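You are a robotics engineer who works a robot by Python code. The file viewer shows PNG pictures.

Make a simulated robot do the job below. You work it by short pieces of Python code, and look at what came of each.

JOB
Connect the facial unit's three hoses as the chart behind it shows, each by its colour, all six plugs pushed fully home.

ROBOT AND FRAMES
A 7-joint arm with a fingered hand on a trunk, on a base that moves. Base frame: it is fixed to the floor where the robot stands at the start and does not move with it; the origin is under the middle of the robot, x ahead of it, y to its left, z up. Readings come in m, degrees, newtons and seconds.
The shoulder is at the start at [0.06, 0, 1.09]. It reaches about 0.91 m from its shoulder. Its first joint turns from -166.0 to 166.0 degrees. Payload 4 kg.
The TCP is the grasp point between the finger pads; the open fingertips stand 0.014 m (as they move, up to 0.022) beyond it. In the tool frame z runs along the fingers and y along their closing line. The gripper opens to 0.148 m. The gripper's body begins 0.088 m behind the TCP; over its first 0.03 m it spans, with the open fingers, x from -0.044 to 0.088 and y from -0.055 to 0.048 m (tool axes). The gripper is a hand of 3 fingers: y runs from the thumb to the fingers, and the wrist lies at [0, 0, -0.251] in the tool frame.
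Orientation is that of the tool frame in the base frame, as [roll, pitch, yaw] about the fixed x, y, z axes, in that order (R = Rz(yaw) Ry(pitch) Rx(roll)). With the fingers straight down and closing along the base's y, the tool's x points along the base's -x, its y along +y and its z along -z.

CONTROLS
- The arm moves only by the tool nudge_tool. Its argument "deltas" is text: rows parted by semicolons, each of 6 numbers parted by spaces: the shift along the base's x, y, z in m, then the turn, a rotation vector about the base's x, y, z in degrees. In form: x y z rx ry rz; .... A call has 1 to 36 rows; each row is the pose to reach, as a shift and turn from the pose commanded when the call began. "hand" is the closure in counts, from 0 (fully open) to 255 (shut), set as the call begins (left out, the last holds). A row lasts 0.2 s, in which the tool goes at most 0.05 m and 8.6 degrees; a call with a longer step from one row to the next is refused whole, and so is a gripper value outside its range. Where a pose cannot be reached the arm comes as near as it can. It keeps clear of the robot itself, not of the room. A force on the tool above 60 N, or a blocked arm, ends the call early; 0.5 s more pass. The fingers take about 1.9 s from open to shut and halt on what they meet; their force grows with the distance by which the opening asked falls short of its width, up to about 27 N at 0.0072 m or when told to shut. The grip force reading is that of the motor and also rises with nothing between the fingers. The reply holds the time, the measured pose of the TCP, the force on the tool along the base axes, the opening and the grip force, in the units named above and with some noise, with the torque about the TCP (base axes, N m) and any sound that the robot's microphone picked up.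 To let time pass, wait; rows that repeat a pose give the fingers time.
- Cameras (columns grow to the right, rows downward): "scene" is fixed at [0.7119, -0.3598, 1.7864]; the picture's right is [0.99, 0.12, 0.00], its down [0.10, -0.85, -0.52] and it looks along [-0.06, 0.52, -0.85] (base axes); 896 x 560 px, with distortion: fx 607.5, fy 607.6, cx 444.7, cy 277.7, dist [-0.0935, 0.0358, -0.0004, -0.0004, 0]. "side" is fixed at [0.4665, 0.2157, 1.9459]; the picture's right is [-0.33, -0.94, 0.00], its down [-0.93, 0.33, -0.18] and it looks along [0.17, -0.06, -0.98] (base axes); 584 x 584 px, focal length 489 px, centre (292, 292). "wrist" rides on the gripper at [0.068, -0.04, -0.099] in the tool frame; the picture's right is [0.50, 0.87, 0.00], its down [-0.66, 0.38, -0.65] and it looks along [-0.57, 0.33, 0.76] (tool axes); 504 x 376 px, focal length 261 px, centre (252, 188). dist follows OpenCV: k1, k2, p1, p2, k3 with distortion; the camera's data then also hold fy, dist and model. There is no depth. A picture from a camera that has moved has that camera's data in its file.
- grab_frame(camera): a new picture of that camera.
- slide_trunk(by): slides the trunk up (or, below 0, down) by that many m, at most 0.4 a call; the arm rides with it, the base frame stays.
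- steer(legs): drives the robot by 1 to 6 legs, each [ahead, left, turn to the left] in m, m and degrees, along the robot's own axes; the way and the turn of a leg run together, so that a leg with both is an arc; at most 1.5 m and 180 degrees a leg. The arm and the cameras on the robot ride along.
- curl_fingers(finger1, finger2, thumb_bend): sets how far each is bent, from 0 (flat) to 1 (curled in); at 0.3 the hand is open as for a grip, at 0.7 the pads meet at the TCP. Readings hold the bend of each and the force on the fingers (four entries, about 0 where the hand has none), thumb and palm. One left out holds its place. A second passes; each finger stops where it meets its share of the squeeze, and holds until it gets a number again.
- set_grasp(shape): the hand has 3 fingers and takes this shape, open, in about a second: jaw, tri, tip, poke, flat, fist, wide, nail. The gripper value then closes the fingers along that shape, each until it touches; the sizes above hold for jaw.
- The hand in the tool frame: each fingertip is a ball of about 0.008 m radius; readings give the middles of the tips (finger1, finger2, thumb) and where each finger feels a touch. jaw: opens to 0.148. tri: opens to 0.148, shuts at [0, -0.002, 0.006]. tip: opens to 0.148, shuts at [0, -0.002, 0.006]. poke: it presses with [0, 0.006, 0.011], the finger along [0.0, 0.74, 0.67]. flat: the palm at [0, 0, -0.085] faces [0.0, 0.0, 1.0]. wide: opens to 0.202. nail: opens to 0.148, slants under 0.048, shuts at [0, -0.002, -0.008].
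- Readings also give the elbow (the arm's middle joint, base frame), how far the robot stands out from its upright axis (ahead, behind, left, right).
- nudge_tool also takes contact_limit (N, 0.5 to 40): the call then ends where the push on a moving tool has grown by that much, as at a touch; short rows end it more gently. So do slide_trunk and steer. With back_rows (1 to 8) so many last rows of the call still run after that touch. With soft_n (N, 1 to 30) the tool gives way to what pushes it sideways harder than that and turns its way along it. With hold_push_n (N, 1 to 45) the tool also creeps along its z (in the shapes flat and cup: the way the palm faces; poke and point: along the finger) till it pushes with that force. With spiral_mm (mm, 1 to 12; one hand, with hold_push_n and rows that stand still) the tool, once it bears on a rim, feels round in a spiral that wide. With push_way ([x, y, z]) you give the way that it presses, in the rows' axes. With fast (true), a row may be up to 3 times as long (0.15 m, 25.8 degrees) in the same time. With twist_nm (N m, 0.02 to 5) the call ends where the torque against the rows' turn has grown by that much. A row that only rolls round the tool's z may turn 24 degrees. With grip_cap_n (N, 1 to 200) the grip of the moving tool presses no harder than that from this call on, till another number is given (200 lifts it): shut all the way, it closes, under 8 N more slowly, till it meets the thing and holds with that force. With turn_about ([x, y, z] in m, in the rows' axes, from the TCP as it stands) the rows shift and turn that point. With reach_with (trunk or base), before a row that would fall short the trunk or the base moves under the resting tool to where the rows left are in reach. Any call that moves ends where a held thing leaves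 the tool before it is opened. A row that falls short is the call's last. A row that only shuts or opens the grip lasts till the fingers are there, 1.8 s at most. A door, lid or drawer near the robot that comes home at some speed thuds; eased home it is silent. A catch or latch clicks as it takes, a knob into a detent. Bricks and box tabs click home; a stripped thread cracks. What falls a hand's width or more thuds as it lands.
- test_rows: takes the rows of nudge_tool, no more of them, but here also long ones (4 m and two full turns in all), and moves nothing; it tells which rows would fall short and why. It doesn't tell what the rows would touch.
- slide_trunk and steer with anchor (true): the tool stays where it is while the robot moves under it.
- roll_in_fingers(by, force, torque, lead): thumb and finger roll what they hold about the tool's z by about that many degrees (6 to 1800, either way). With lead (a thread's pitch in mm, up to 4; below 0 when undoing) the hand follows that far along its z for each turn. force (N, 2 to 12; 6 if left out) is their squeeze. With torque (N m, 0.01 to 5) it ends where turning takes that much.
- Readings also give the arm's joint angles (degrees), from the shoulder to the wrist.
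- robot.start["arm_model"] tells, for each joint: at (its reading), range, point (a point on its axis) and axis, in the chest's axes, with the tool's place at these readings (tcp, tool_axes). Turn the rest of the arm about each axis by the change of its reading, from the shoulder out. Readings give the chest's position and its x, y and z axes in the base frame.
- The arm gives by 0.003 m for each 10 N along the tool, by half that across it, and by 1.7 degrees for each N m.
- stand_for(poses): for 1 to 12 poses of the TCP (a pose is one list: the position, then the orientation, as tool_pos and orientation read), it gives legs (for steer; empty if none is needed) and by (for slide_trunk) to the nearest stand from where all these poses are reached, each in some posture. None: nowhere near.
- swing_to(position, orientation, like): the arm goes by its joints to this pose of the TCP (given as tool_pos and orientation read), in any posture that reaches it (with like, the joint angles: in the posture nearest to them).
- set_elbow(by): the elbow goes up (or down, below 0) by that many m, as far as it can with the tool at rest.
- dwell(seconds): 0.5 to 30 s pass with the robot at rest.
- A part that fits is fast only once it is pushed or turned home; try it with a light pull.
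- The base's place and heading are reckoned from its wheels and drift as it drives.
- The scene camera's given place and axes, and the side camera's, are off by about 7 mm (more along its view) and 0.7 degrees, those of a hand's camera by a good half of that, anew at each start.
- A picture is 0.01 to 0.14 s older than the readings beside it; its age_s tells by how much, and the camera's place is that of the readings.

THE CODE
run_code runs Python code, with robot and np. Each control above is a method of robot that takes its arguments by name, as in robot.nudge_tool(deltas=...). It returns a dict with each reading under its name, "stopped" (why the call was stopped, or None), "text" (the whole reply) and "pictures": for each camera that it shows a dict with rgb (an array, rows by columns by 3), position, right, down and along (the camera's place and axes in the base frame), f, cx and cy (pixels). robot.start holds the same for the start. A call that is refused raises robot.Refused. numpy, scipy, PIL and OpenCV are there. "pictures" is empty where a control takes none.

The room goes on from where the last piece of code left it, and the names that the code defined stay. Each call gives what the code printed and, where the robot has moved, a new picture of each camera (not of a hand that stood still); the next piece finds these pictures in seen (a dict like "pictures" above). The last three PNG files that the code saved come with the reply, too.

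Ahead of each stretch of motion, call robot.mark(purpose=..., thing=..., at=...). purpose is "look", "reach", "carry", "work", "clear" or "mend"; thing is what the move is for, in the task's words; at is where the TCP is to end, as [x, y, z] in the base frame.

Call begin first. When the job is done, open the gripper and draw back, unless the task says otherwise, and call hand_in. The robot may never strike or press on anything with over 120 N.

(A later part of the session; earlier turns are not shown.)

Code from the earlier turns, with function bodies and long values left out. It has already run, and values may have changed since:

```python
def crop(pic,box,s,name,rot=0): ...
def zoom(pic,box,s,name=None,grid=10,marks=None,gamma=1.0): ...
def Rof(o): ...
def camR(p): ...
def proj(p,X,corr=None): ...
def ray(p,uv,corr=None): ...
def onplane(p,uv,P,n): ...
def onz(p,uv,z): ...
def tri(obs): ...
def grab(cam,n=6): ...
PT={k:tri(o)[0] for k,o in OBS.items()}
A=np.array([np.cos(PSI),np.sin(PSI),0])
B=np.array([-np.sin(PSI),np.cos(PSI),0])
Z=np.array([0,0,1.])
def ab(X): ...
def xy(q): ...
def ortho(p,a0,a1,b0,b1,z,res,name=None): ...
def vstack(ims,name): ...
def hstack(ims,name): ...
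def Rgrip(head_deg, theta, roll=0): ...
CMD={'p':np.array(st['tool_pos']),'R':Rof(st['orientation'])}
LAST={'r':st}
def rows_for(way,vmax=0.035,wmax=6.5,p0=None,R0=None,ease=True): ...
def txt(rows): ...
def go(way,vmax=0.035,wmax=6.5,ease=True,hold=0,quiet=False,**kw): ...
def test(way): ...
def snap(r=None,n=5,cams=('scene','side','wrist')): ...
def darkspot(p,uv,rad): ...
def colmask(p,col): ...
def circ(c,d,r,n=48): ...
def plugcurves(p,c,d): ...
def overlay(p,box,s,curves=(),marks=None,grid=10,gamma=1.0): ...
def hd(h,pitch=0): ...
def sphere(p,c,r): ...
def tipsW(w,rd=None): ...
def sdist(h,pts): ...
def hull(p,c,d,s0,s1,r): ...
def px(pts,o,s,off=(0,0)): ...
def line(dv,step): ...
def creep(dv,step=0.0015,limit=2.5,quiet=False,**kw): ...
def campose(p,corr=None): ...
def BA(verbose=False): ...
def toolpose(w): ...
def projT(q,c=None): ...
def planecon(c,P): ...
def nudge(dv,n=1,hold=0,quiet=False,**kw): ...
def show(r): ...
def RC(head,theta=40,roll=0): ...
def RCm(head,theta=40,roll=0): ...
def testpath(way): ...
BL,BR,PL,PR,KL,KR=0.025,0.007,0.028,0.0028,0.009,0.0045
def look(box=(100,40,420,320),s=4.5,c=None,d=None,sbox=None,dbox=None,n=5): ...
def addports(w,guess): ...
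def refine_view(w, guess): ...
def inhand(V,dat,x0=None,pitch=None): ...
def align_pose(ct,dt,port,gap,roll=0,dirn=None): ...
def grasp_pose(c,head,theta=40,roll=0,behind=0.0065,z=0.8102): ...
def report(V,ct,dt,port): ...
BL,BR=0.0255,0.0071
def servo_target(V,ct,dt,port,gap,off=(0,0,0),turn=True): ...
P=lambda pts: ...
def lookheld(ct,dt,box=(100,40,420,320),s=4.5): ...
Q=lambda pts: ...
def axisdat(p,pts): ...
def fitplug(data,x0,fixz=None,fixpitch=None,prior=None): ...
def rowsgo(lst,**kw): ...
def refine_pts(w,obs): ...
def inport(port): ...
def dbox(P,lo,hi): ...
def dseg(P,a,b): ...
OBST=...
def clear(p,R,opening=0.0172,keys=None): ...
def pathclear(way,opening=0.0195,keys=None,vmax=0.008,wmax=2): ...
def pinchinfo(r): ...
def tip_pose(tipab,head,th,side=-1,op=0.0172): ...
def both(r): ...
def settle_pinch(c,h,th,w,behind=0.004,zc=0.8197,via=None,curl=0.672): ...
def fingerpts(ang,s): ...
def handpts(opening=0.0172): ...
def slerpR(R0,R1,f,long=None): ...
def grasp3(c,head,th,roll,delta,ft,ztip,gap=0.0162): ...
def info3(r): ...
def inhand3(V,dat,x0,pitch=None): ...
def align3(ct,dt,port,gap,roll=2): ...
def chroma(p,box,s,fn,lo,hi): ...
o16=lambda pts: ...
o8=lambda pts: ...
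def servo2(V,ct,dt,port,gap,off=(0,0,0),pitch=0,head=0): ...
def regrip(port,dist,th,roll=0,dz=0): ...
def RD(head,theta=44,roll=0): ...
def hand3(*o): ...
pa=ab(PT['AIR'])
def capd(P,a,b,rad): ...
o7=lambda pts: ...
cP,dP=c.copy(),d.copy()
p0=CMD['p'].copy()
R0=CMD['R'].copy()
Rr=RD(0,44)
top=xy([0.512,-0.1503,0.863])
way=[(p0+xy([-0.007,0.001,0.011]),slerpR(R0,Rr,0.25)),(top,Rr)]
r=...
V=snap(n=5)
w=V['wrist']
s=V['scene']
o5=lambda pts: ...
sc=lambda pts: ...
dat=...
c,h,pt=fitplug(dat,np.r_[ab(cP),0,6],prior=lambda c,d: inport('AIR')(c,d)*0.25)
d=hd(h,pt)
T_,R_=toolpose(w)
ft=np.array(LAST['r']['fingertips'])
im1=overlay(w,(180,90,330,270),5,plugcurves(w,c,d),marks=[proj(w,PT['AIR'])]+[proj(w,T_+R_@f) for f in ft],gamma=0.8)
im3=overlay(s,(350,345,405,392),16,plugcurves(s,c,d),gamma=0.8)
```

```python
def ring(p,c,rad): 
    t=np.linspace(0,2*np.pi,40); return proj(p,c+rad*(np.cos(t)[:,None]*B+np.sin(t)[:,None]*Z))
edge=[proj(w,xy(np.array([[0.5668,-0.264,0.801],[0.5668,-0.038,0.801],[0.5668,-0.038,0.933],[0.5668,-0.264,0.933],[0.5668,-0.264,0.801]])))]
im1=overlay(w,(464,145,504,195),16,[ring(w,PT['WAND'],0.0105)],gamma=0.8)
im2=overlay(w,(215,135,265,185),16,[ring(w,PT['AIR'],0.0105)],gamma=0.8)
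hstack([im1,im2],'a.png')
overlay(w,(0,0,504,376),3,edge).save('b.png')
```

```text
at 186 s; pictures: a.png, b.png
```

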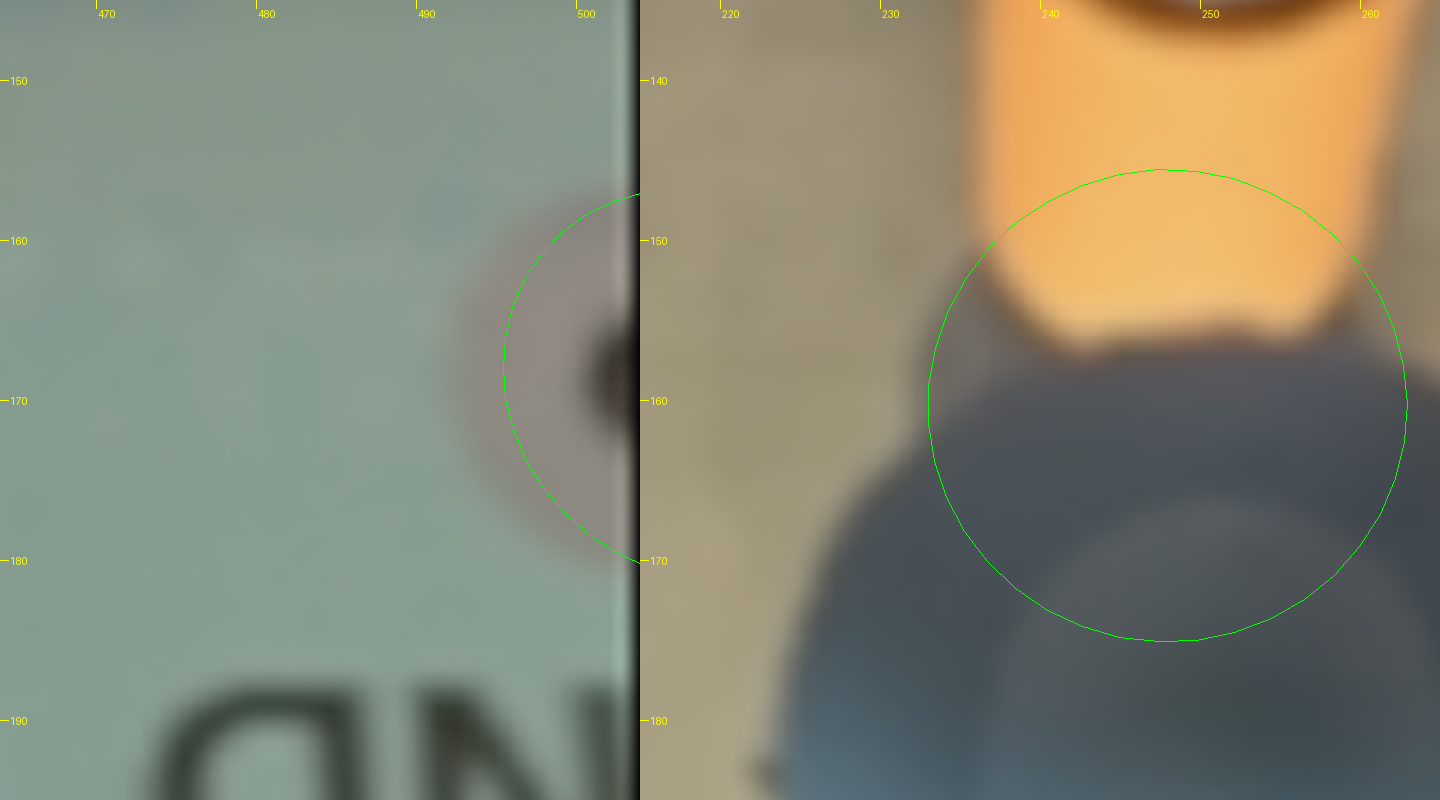

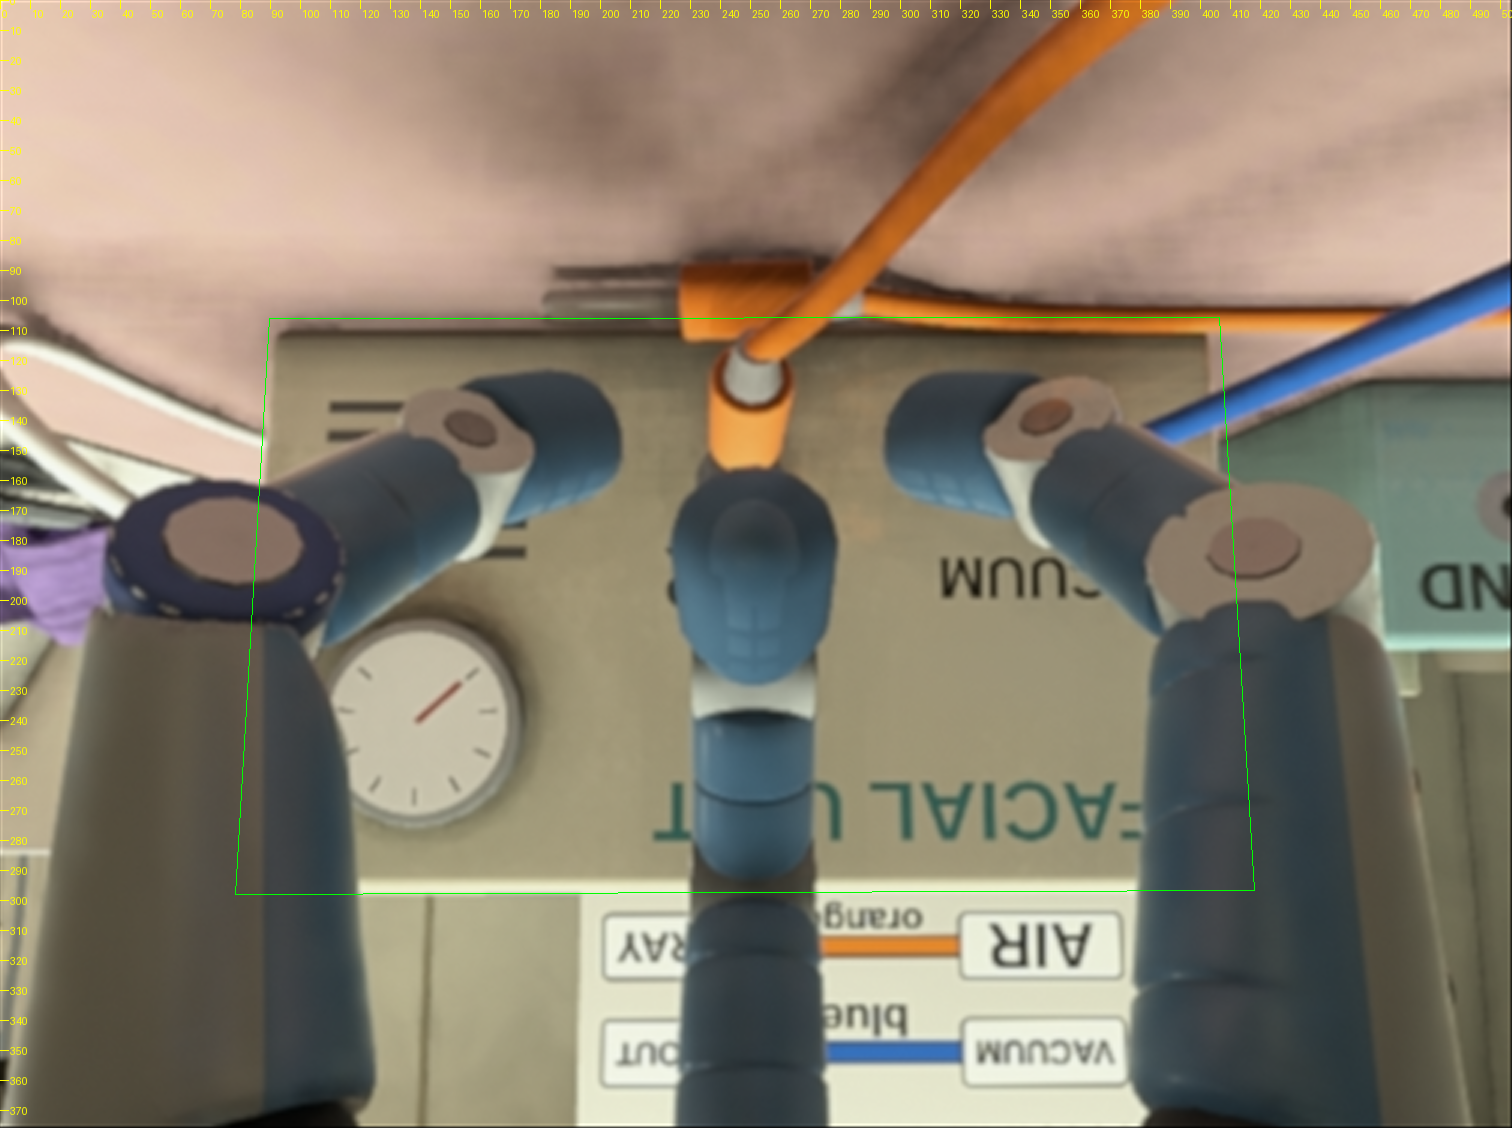

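```python
cP,dP=c.copy(),d.copy()
r=go([(CMD['p']+xy([0.003,0,-0.021]),CMD['R'])],vmax=0.008,hold=1)
V=snap(n=5); w=V['wrist']; s=V['scene']
T_,R_=toolpose(w); print('TCP',ab(T_))
ft=np.array(LAST['r']['fingertips'])
cl=[T_+R_@np.array([0,-0.014,0.005]),T_+R_@np.array([0.866*0.014,0.007,0.005])]
im1=overlay(w,(180,100,330,250),5,plugcurves(w,cP,dP),marks=[proj(w,q) for q in cl],gamma=0.8); im3=overlay(s,(350,350,405,397),16,plugcurves(s,cP,dP),marks=[proj(s,q) for q in cl],gamma=0.8)
hstack([im1,im3],'a.png')
```

```text
t: 187.1 | tool_pos: [0.5356, 0.0135, 0.8406] | orientation: [154.1, 36.6, 158.7] | contact_force: [-0.6, 0.4, -1.0] | torque: [-0.02, 0.01, 0.01] | finger_gap: 0.0333 | gripper_force: 0.0 | bend: [0.57, 1.0, 0.58] | finger forces: [0.0, 0.0, 0.0, 0.0, 0.1, 0.0] | fingertips: [[0.0282, 0.0158, 0.0061], [0.0185, -0.0101, -0.0463], [0.0007, -0.0233, -0.0011]] | joint angles: [48.4, 50.6, 44.9, 134.7, 8.0, -30.9, -112.2]
TCP ab [ 0.5146 -0.1491  0.8406] F ab [-0.451   0.5627 -1.    ]
TCP [ 0.5131 -0.1488  0.8418]
at 187 s; pictures: scene, wrist, side, a.png
```

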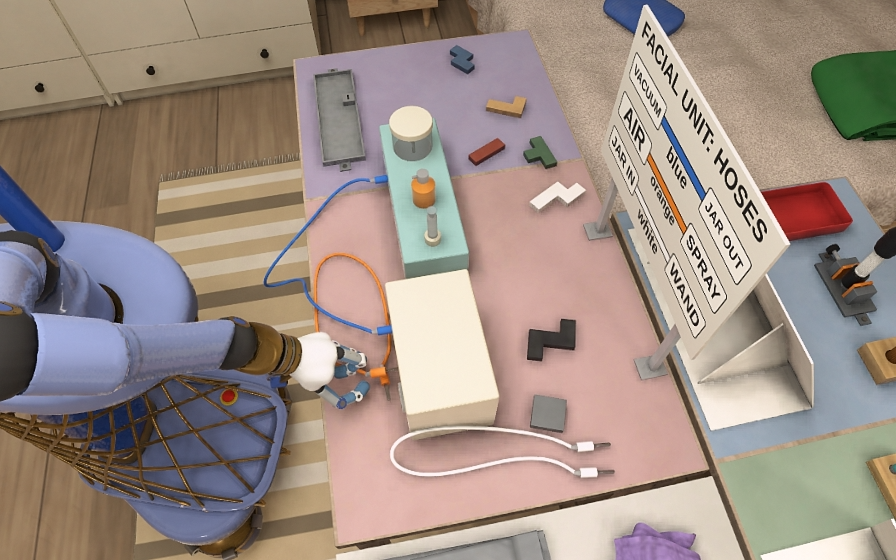

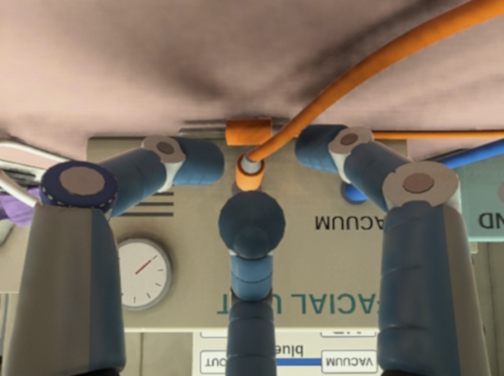

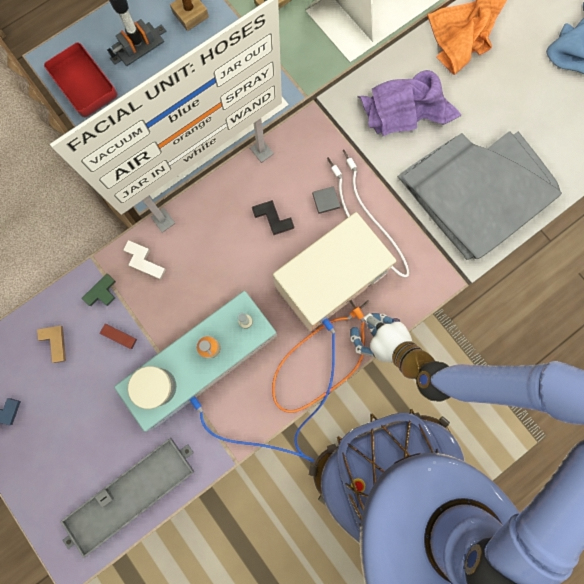

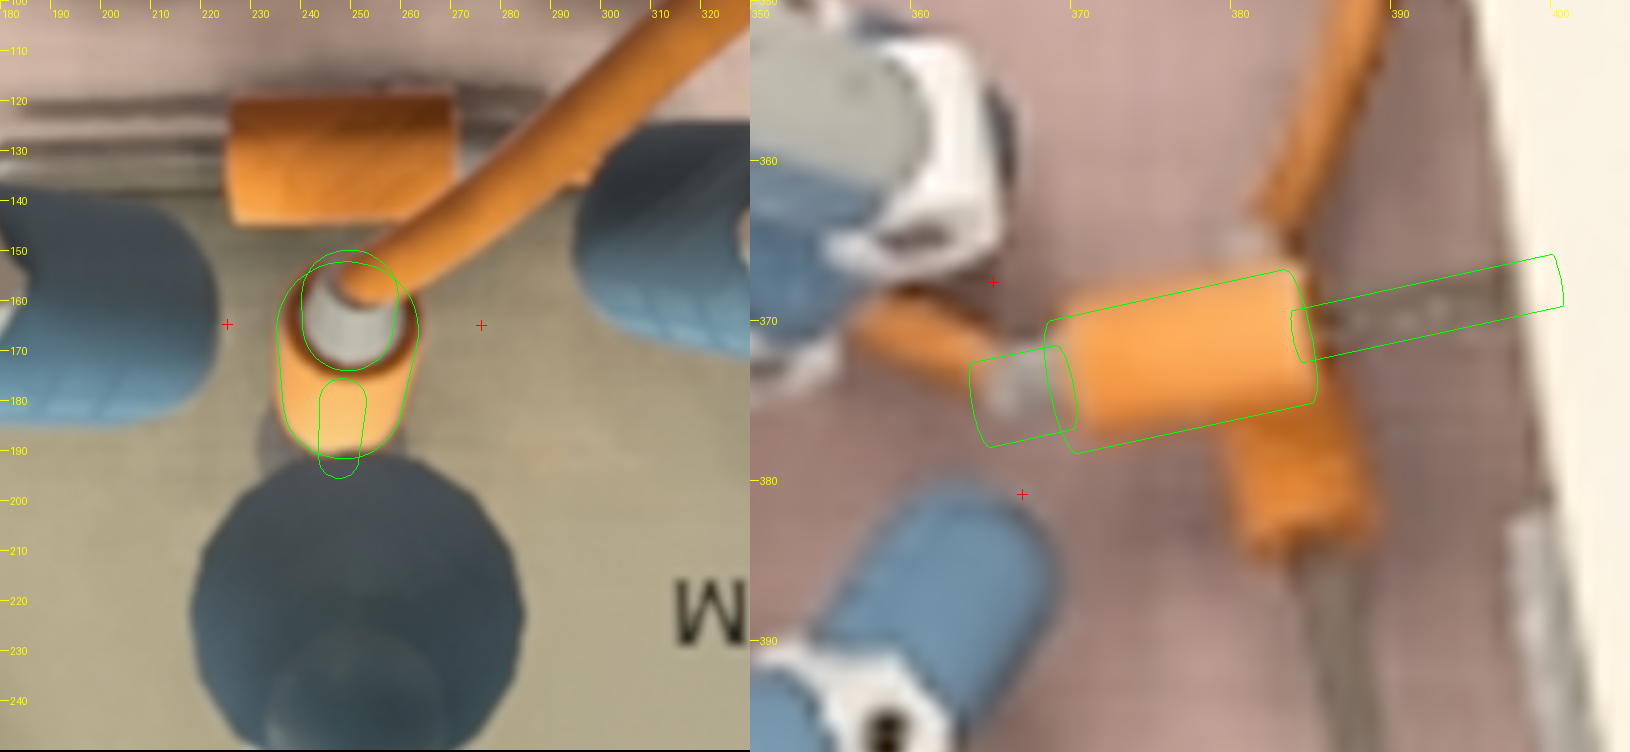

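```python
OBST['plughome']=lambda P: capd(P,pa-[0.020,0,0],pa-[0.002,0,0],0.0071)
def f2clear(p,R,s2,key):
    H=np.array(fingerpts(np.radians(150),s2),float); P_=ab(H[:,:3]@R.T+p); return round(float((OBST[key](P_)-H[:,3]).min()*1000),1)
for th in (44,50,54):
    R=RD(0,th); tipo=ab(R@np.array([0,-0.0145,0.005])); 
    ph=xy(np.array([pa[0]-0.0255-0.005-tipo[0],pa[1],pa[2]+0.0015-tipo[2]]))
    print(th,ab(ph),[(s2,f2clear(ph,R,s2,'unit'),f2clear(ph,R,s2,'plughome')) for s2 in (0.013,0.016,0.019)],clear(ph,R,(0.0145,0.016,0.0145),['table','inner','vac','gauge']))
    print(testpath([(CMD['p']+Z*0.016,R),(CMD['p'],R),(ph+A*0.008,R)]))
```

```text
44 [ 0.5385 -0.1513  0.8504] [(0.013, 5.3, -0.3), (0.016, 3.4, 1.8), (0.019, 1.6, 3.9)] {'gauge': 25.3, 'vac': 37.0, 'inner': 17.0, 'table': 32.0}
every row is in reach
50 [ 0.5376 -0.1513  0.8505] [(0.013, 7.9, 1.3), (0.016, 6.0, 3.6), (0.019, 4.1, 5.9)] {'gauge': 25.2, 'vac': 37.1, 'inner': 17.0, 'table': 32.1}
every row is in reach
54 [ 0.537  -0.1513  0.8506] [(0.013, 9.0, 2.2), (0.016, 7.2, 4.6), (0.019, 5.5, 7.0)] {'gauge': 25.2, 'vac': 37.1, 'inner': 17.1, 'table': 32.0}
every row is in reach
at 187 s; pictures: scene, wrist, side
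```

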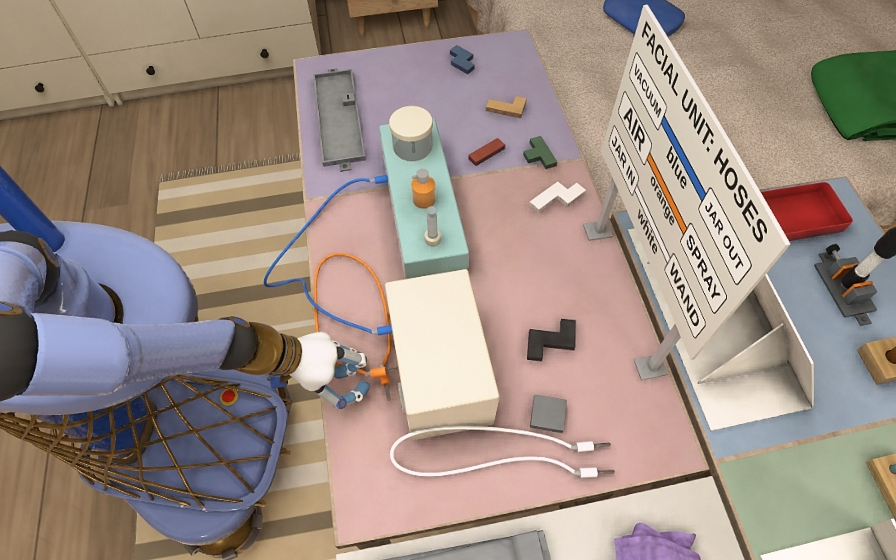

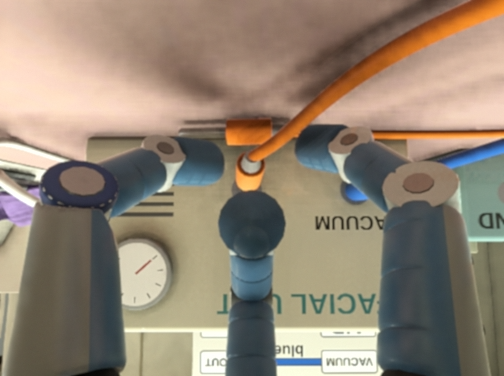

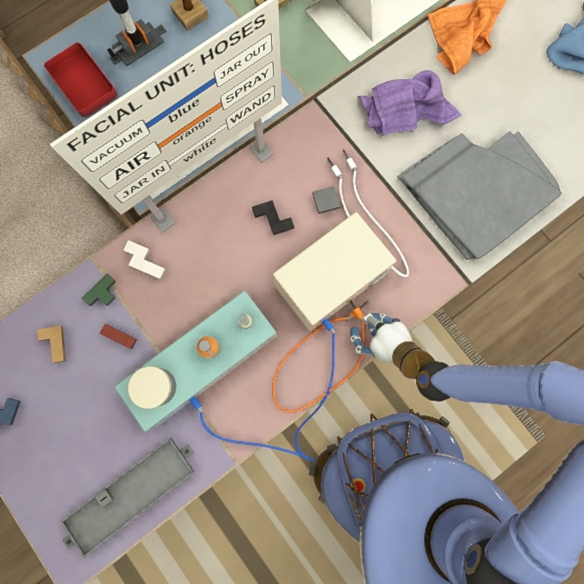

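```python
robot.mark(purpose='mend',thing='finger posture for pressing the orange plug home',at=list(map(float,CMD['p']+Z*0.014)))
Rr=RD(0,52)
r=go([(CMD['p']+xy([-0.001,0,0.014]),Rr)],vmax=0.008,wmax=4)
if not r['stopped']:
    r=robot.curl_fingers(finger2=0.645); LAST['r']=r; show(r)
V=snap(n=5); w=V['wrist']; s=V['scene']
T_,R_=toolpose(w); print('TCP',ab(T_))
cl=[T_+R_@np.array([0,-0.014,0.005]),T_+R_@np.array([0.866*0.014,0.007,0.005])]
im1=overlay(w,(180,100,330,250),5,plugcurves(w,cP,dP),marks=[proj(w,q) for q in cl],gamma=0.8); im3=overlay(s,(350,350,405,397),16,plugcurves(s,cP,dP),marks=[proj(s,q) for q in cl],gamma=0.8)
hstack([im1,im3],'a.png')
```

```text
t: 188.2 | tool_pos: [0.5345, 0.0128, 0.8559] | orientation: [147.6, 42.5, 154.6] | contact_force: [-0.6, -0.2, 0.1] | torque: [-0.01, -0.01, 0.02] | finger_gap: 0.0333 | gripper_force: 0.1 | bend: [0.57, 1.0, 0.58] | finger forces: [0.0, 0.1, 0.0, 0.1, 0.0, 0.0] | fingertips: [[0.0282, 0.0158, 0.0061], [0.0185, -0.0101, -0.0463], [0.0007, -0.0233, -0.0011]] | joint angles: [55.1, 56.0, 48.6, 138.1, -0.9, -39.2, -112.4]
TCP ab [ 0.5134 -0.1494  0.8559] F ab [-0.6324 -0.0092  0.1   ]
t: 189.5 | tool_pos: [0.5346, 0.0126, 0.8559] | orientation: [147.5, 42.6, 154.4] | contact_force: [-0.1, -0.5, -0.3] | mean force: [-0.05, 0.07, 0.27] | torque: [0.01, 0.0, 0.0] | finger_gap: 0.0333 | gripper_force: 0.1 | bend: [0.57, 0.75, 0.59] | finger forces: [0.1, 0.0, 0.1, 0.0, 0.0, 0.1] | fingertips: [[0.0282, 0.0158, 0.0061], [-0.0049, 0.0024, -0.0077], [0.0007, -0.0233, -0.0011]] | joint angles: [55.1, 56.1, 48.6, 138.1, -1.1, -39.2, -112.4]
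TCP ab [ 0.5134 -0.1496  0.8559] F ab [-0.0265  0.0818  0.27  ]
TCP [ 0.5131 -0.1494  0.8554]
at 189 s; pictures: scene, wrist, side, a.png
```

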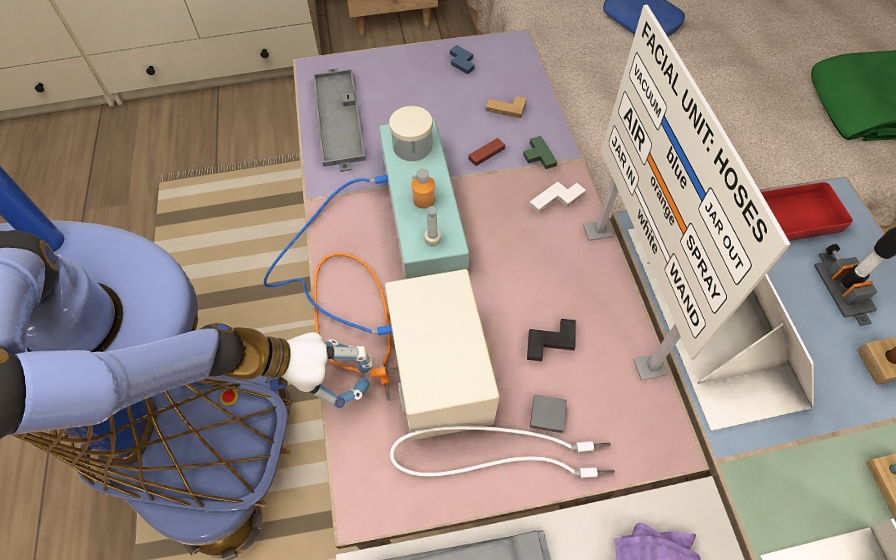

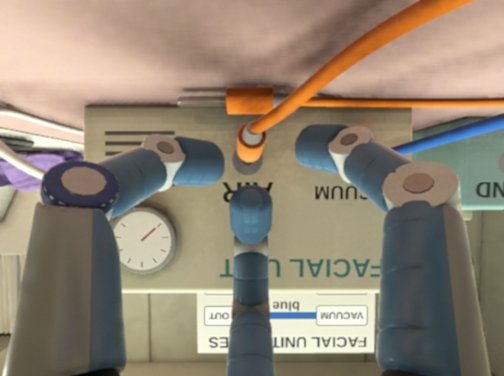

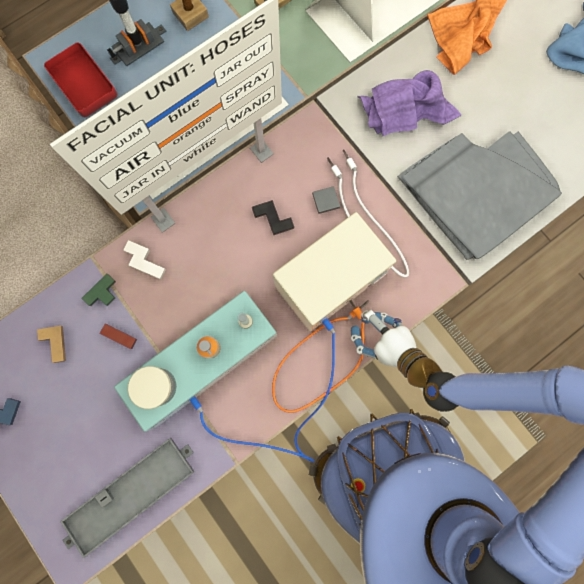

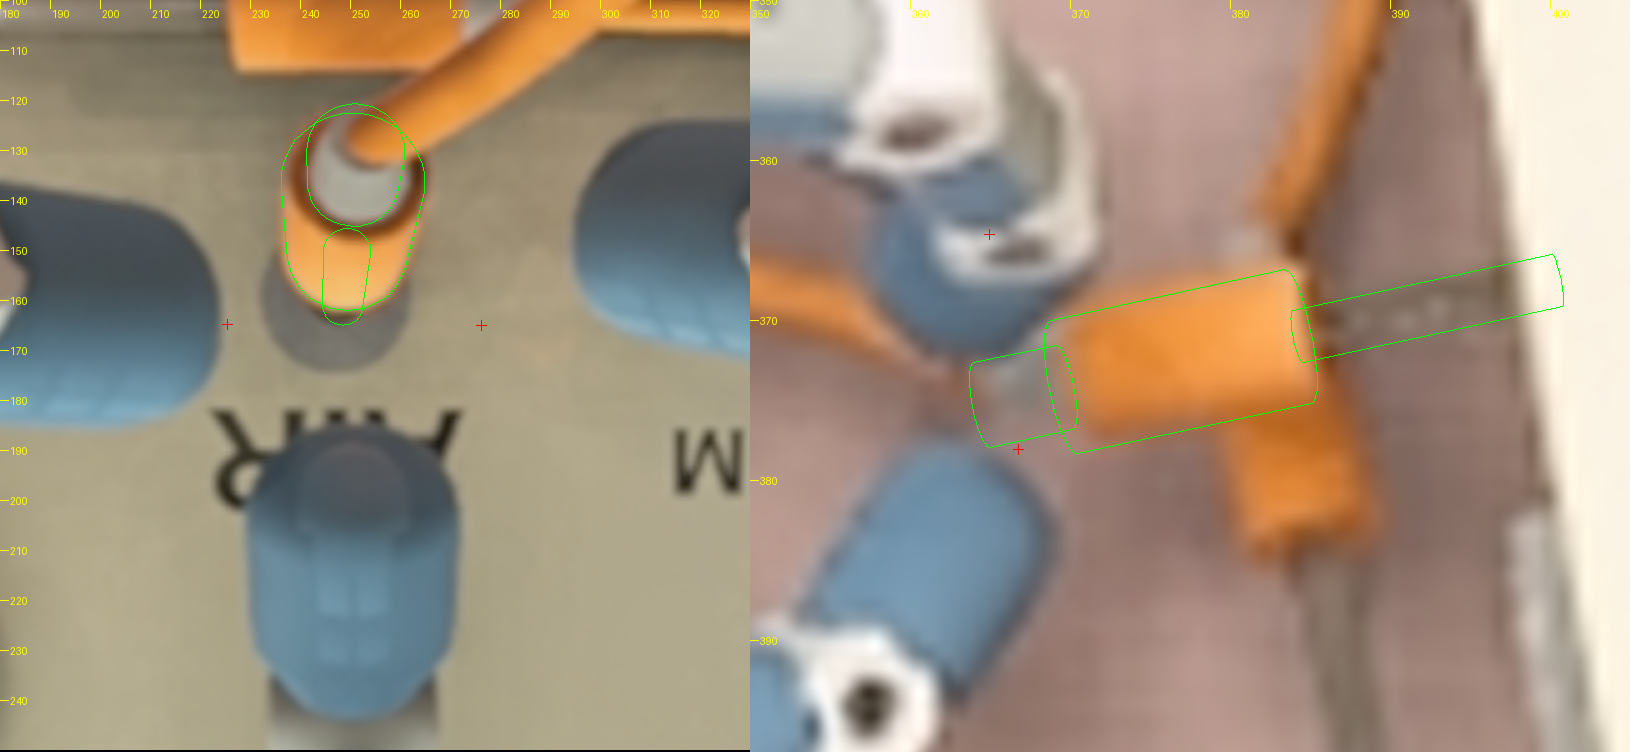

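```python
r=robot.curl_fingers(finger1=0.60,finger2=0.645,thumb_bend=0.60); LAST['r']=r; show(r)
```

```text
t: 190.4 | tool_pos: [0.5347, 0.0126, 0.856] | orientation: [147.5, 42.6, 154.4] | contact_force: [0.2, -0.6, 0.4] | mean force: [0.07, -0.27, 0.21] | torque: [-0.01, 0.0, -0.02] | finger_gap: 0.0306 | gripper_force: 0.0 | bend: [0.6, 0.64, 0.6] | finger forces: [0.0, 0.0, 0.0, 0.1, 0.0, 0.1] | fingertips: [[0.0237, 0.0133, 0.006], [-0.0177, 0.0098, 0.0064], [0.0, -0.0263, 0.0059]] | joint angles: [55.1, 56.1, 48.6, 138.1, -1.1, -39.2, -112.4]
TCP ab [ 0.5135 -0.1497  0.856 ] F ab [-0.0149 -0.2785  0.21  ]
at 190 s; pictures: scene, wrist, side
```

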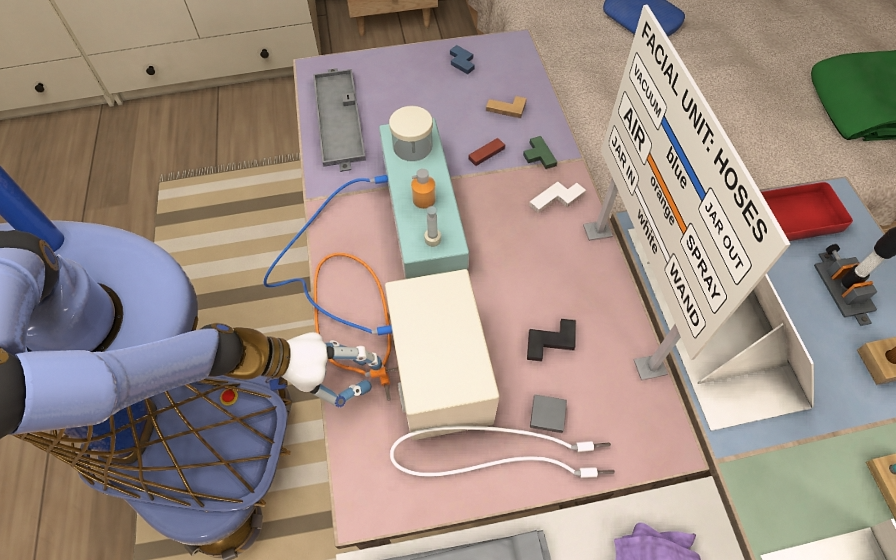

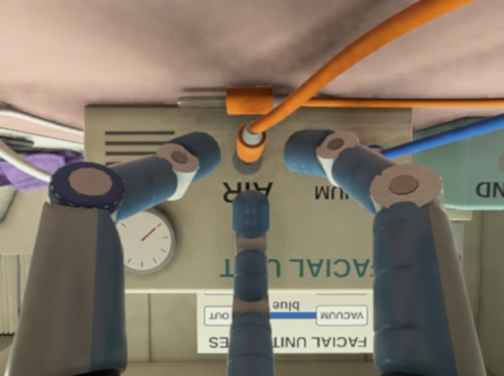

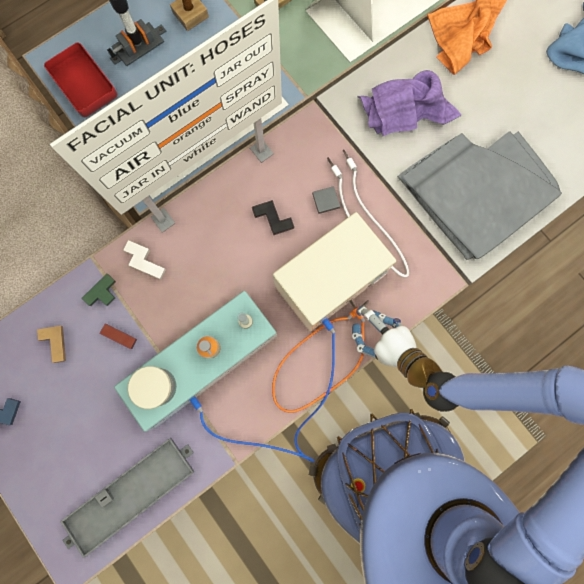

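```python
robot.mark(purpose='reach',thing='rear of the orange plug in AIR, to press it home',at=list(map(float,CMD['p']+xy([0.001,0,-0.0143]))))
r=go([(CMD['p']+xy([0.001,0,-0.0143]),CMD['R'])],vmax=0.007,hold=1)
w=grab('wrist',3)
T_,R_=toolpose(w); print('TCP',ab(T_))
cl=[T_+R_@np.array([0,-0.014,0.005]),T_+R_@np.array([0.866*0.014,0.007,0.005])]
im1=overlay(w,(180,100,330,250),5,plugcurves(w,cP,dP),marks=[proj(w,q) for q in cl],gamma=0.8)
s=grab('scene',3); im3=overlay(s,(350,350,405,397),16,plugcurves(s,cP,dP),marks=[proj(s,q) for q in cl],gamma=0.8)
hstack([im1,im3],'a.png')
```

```text
t: 191.8 | tool_pos: [0.5358, 0.0139, 0.8407] | orientation: [147.5, 42.6, 154.4] | contact_force: [-1.4, -0.3, -0.1] | torque: [0.01, 0.0, -0.03] | finger_gap: 0.0309 | gripper_force: 0.1 | bend: [0.6, 0.64, 0.6] | finger forces: [0.0, 0.0, 0.1, 0.0, 0.1, 0.0] | fingertips: [[0.0237, 0.0133, 0.006], [-0.0177, 0.0098, 0.0064], [-0.0004, -0.0272, 0.0059]] | joint angles: [54.0, 58.7, 46.9, 137.0, -2.5, -40.6, -112.7]
TCP ab [ 0.5149 -0.1488  0.8407] F ab [-1.4252  0.1374 -0.1   ]
TCP [ 0.5147 -0.1494  0.8419]
at 192 s; pictures: scene, wrist, side, a.png
```

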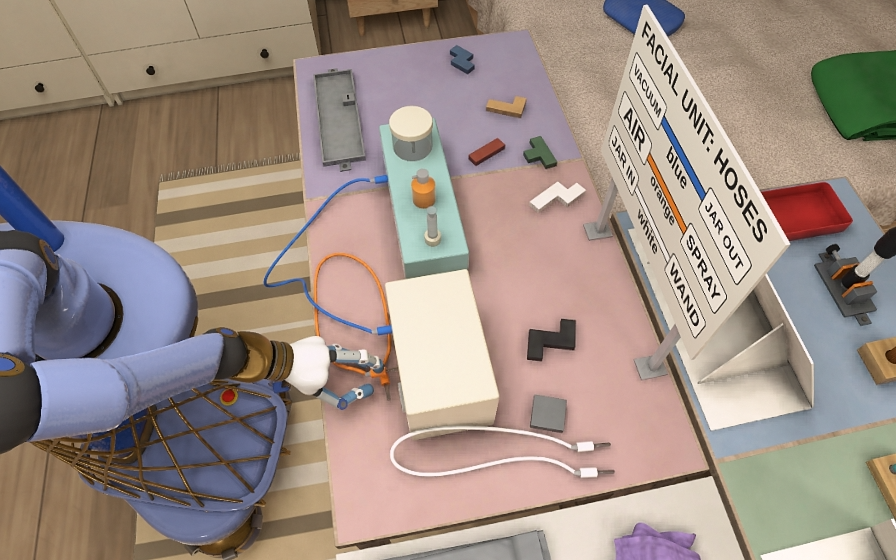

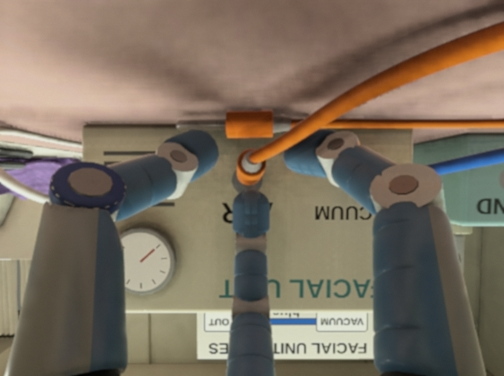

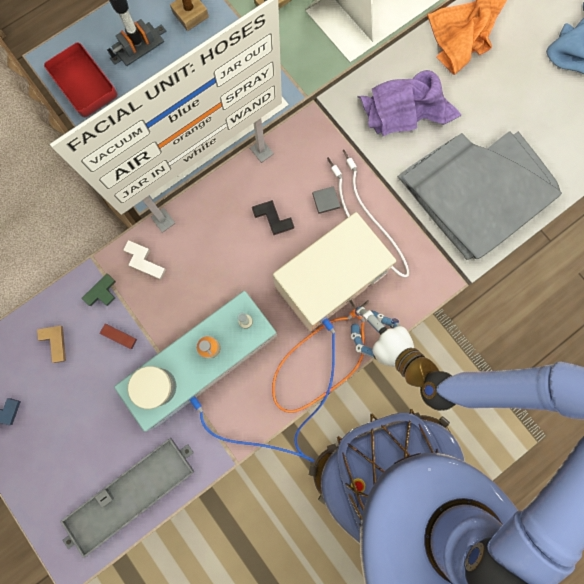

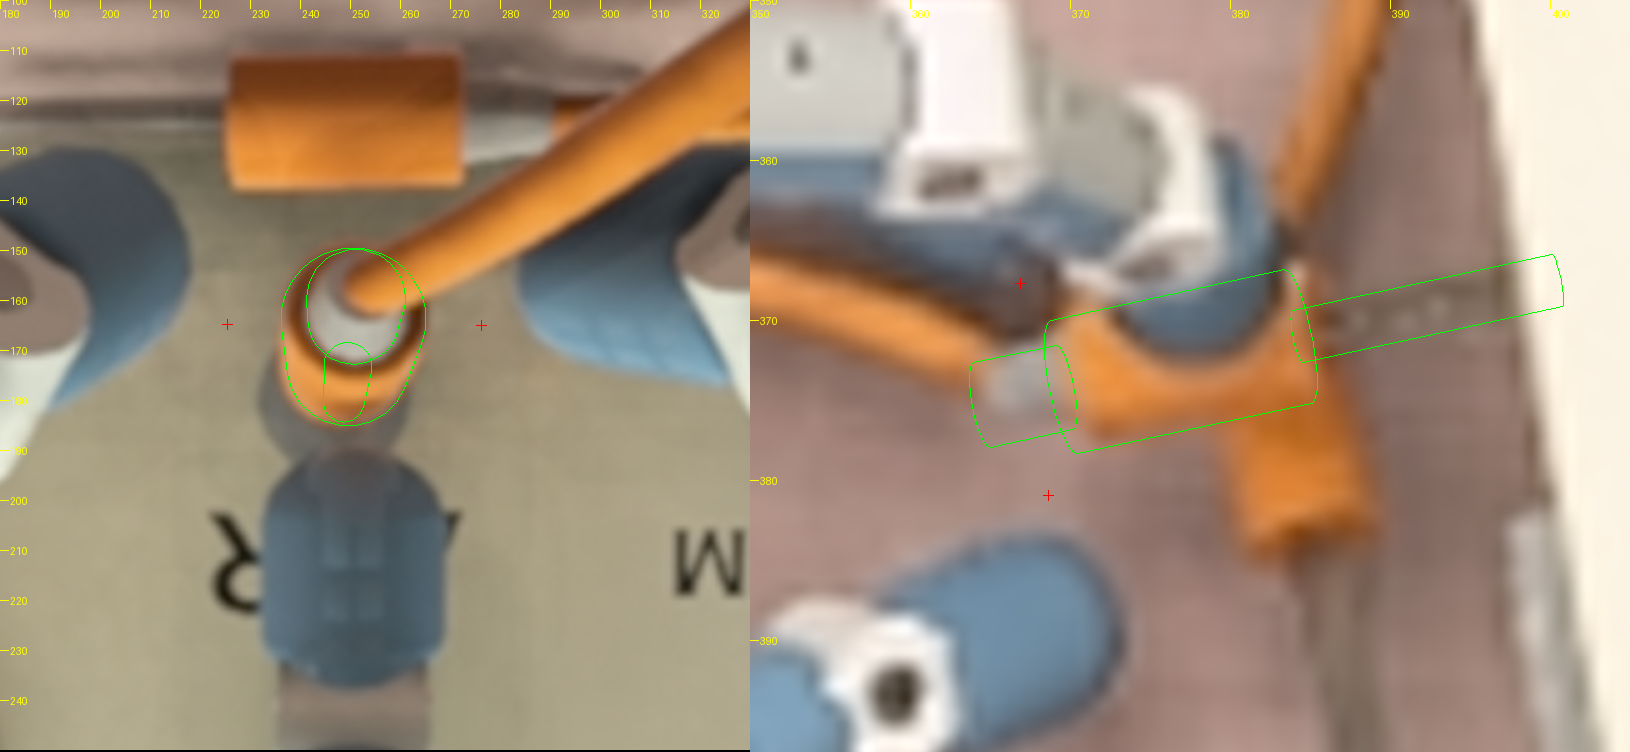

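```python
r=robot.curl_fingers(finger1=0.695,finger2=0.655,thumb_bend=0.695); LAST['r']=r; show(r); info3(r)
w=grab('wrist',3)
T_,R_=toolpose(w); print('TCP',ab(T_))
im1=overlay(w,(180,100,330,250),5,plugcurves(w,cP,dP),marks=[proj(w,PT['AIR'])],gamma=0.8)
s=grab('scene',3); im3=overlay(s,(350,350,405,397),16,plugcurves(s,cP,dP),gamma=0.8)
hstack([im1,im3],'a.png')
```

```text
t: 193.0 | tool_pos: [0.5351, 0.0133, 0.8411] | orientation: [147.6, 42.5, 154.3] | contact_force: [-0.8, -2.0, 0.0] | mean force: [-1.77, -1.18, 0.25] | torque: [0.01, 0.06, -0.01] | finger_gap: 0.0042 | gripper_force: 8.3 | bend: [0.67, 0.65, 0.7] | finger forces: [7.7, 0.1, 0.1, 0.0, 9.8, 0.0] | fingertips: [[0.0096, 0.008, 0.0078], [-0.0153, 0.0082, 0.006], [-0.0004, -0.0086, 0.0055]] | touch: [[0.0063, 0.0042, 0.0089], -, [0.0, -0.0055, 0.0084]] | joint angles: [54.1, 58.5, 46.9, 137.3, -2.4, -40.6, -112.7]
TCP ab [ 0.5141 -0.1491  0.8411] F ab [-2.0439 -0.5896  0.25  ]
0 tip [ 0.5176 -0.1374  0.8329] touch [ 0.519  -0.1423  0.833 ] touch-tip tool [-3.3 -3.8  1.1] up 0.0
1 tip [ 0.5296 -0.1498  0.8509] no touch
2 tip [ 0.5159 -0.1567  0.8345] touch [ 0.5189 -0.1539  0.8337] touch-tip tool [0.4 3.1 2.9] up -0.9
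TCP [ 0.513  -0.1496  0.8412]
at 193 s; pictures: scene, wrist, side, a.png
```

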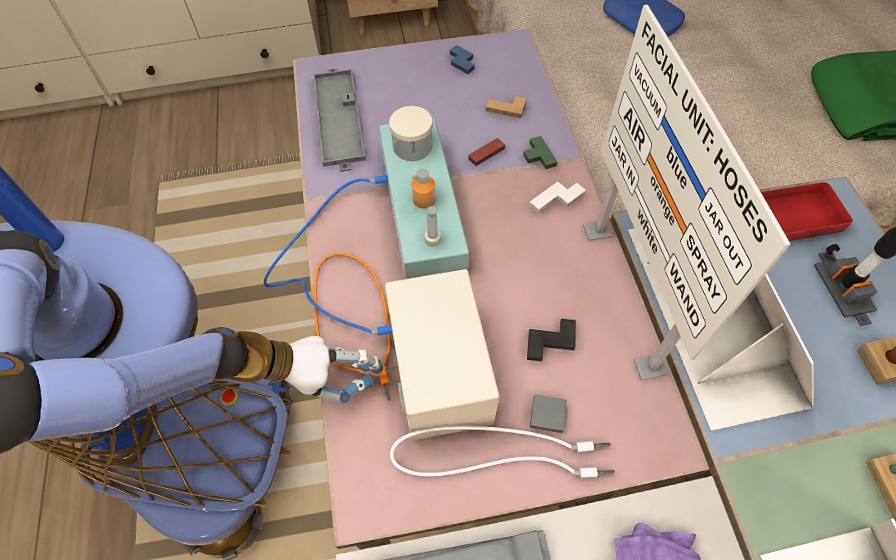

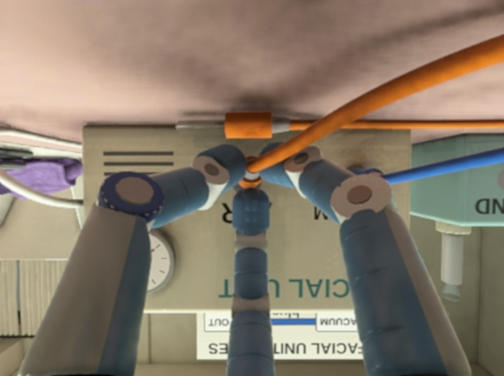

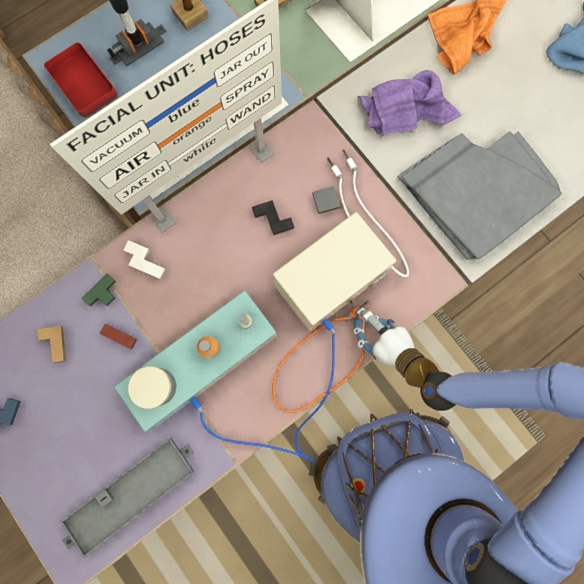

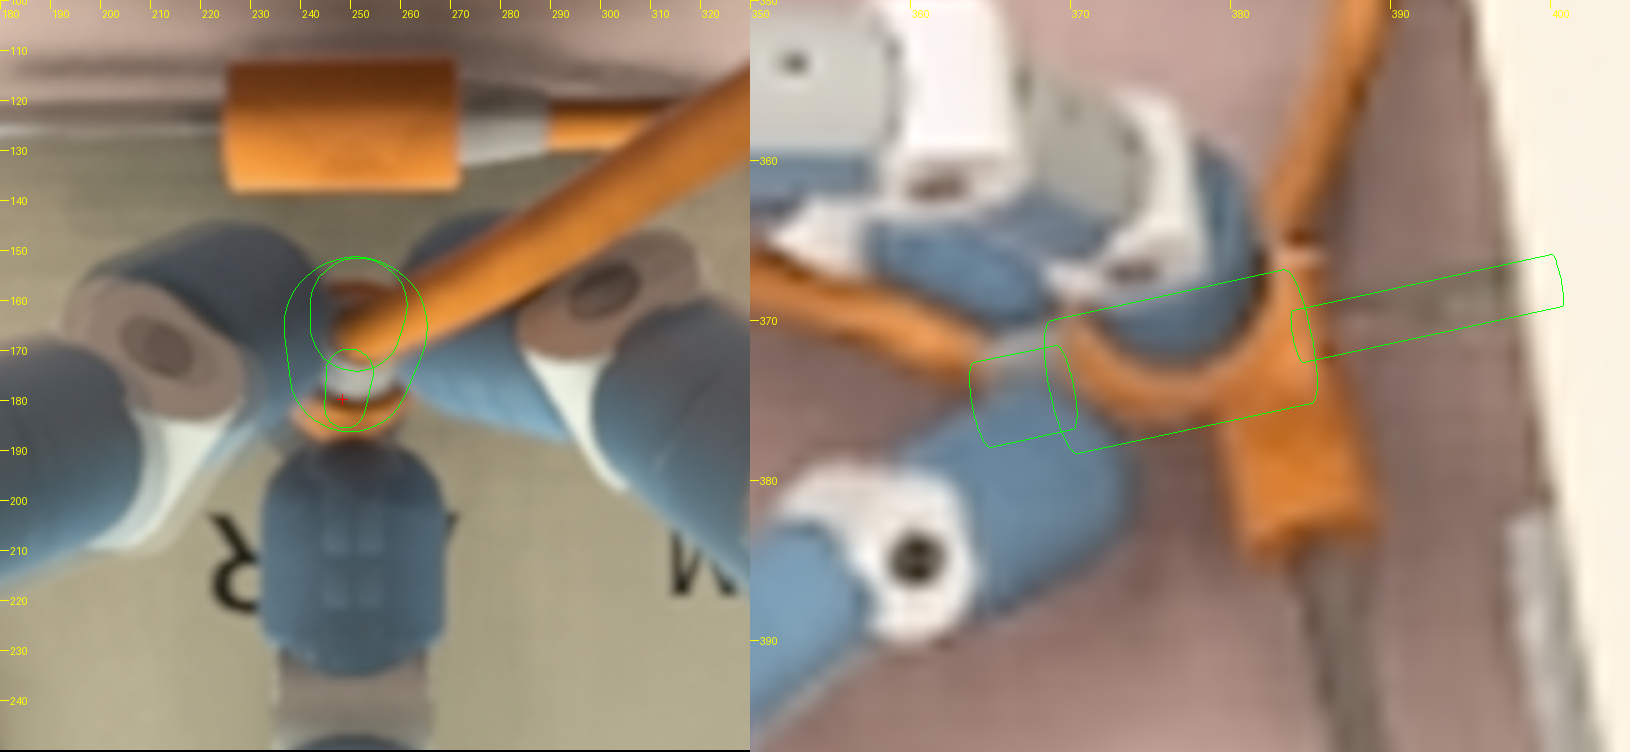

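```python
robot.mark(purpose='work',thing='press the orange plug home in AIR',at=list(map(float,CMD['p']+xy([0.025,-0.0027,0.0043]))))
lst=[(0.5,-1,1.6),(1.2,-2,3.2),(2.2,-2.7,4.3)]+[(x,-2.7,4.3) for x in (4,6,8,10,12,14)]
r=rowsgo(lst,contact_limit=18); info3(r)
w=grab('wrist',3)
T_,R_=toolpose(w); print('TCP',ab(T_))
c=PT['AIR']+A*(0.015-PL-BL/2)
im1=overlay(w,(180,100,330,250),5,plugcurves(w,c,A),marks=[proj(w,PT['AIR'])],gamma=0.8)
s=grab('scene',3); im3=overlay(s,(350,350,405,397),16,plugcurves(s,c,A),gamma=0.8)
hstack([im1,im3],'a.png')
```

```text
t: 195.7 | tool_pos: [0.5472, 0.0149, 0.8466] | orientation: [147.4, 42.6, 154.4] | contact_force: [-8.6, -1.3, 0.0] | torque: [0.01, 0.08, 0.03] | finger_gap: 0.0056 | gripper_force: 7.7 | bend: [0.69, 0.65, 0.68] | finger forces: [8.3, 0.0, 0.1, 0.0, 6.9, 0.0] | fingertips: [[0.0074, 0.0046, 0.0058], [-0.0153, 0.0082, 0.006], [-0.0004, -0.013, 0.0071]] | touch: [[0.0042, 0.004, 0.0078], -, [-0.0005, -0.0078, 0.0095]] | joint angles: [52.9, 57.9, 47.1, 135.3, -1.5, -39.1, -112.1]
TCP ab [ 0.5261 -0.1513  0.8466] F ab [-8.5905  1.3612  0.    ]
0 tip [ 0.5281 -0.1435  0.8398] touch [ 0.5312 -0.1457  0.8405] touch-tip tool [-3.2 -0.6  2. ] up 0.7
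1 tip [ 0.5416 -0.1519  0.8565] no touch
2 tip [ 0.5278 -0.1627  0.8373] touch [ 0.5314 -0.1582  0.838 ] touch-tip tool [-0.1  5.2  2.4] up 0.6
TCP [ 0.5247 -0.1505  0.8456]
at 196 s; pictures: scene, wrist, side, a.png
```

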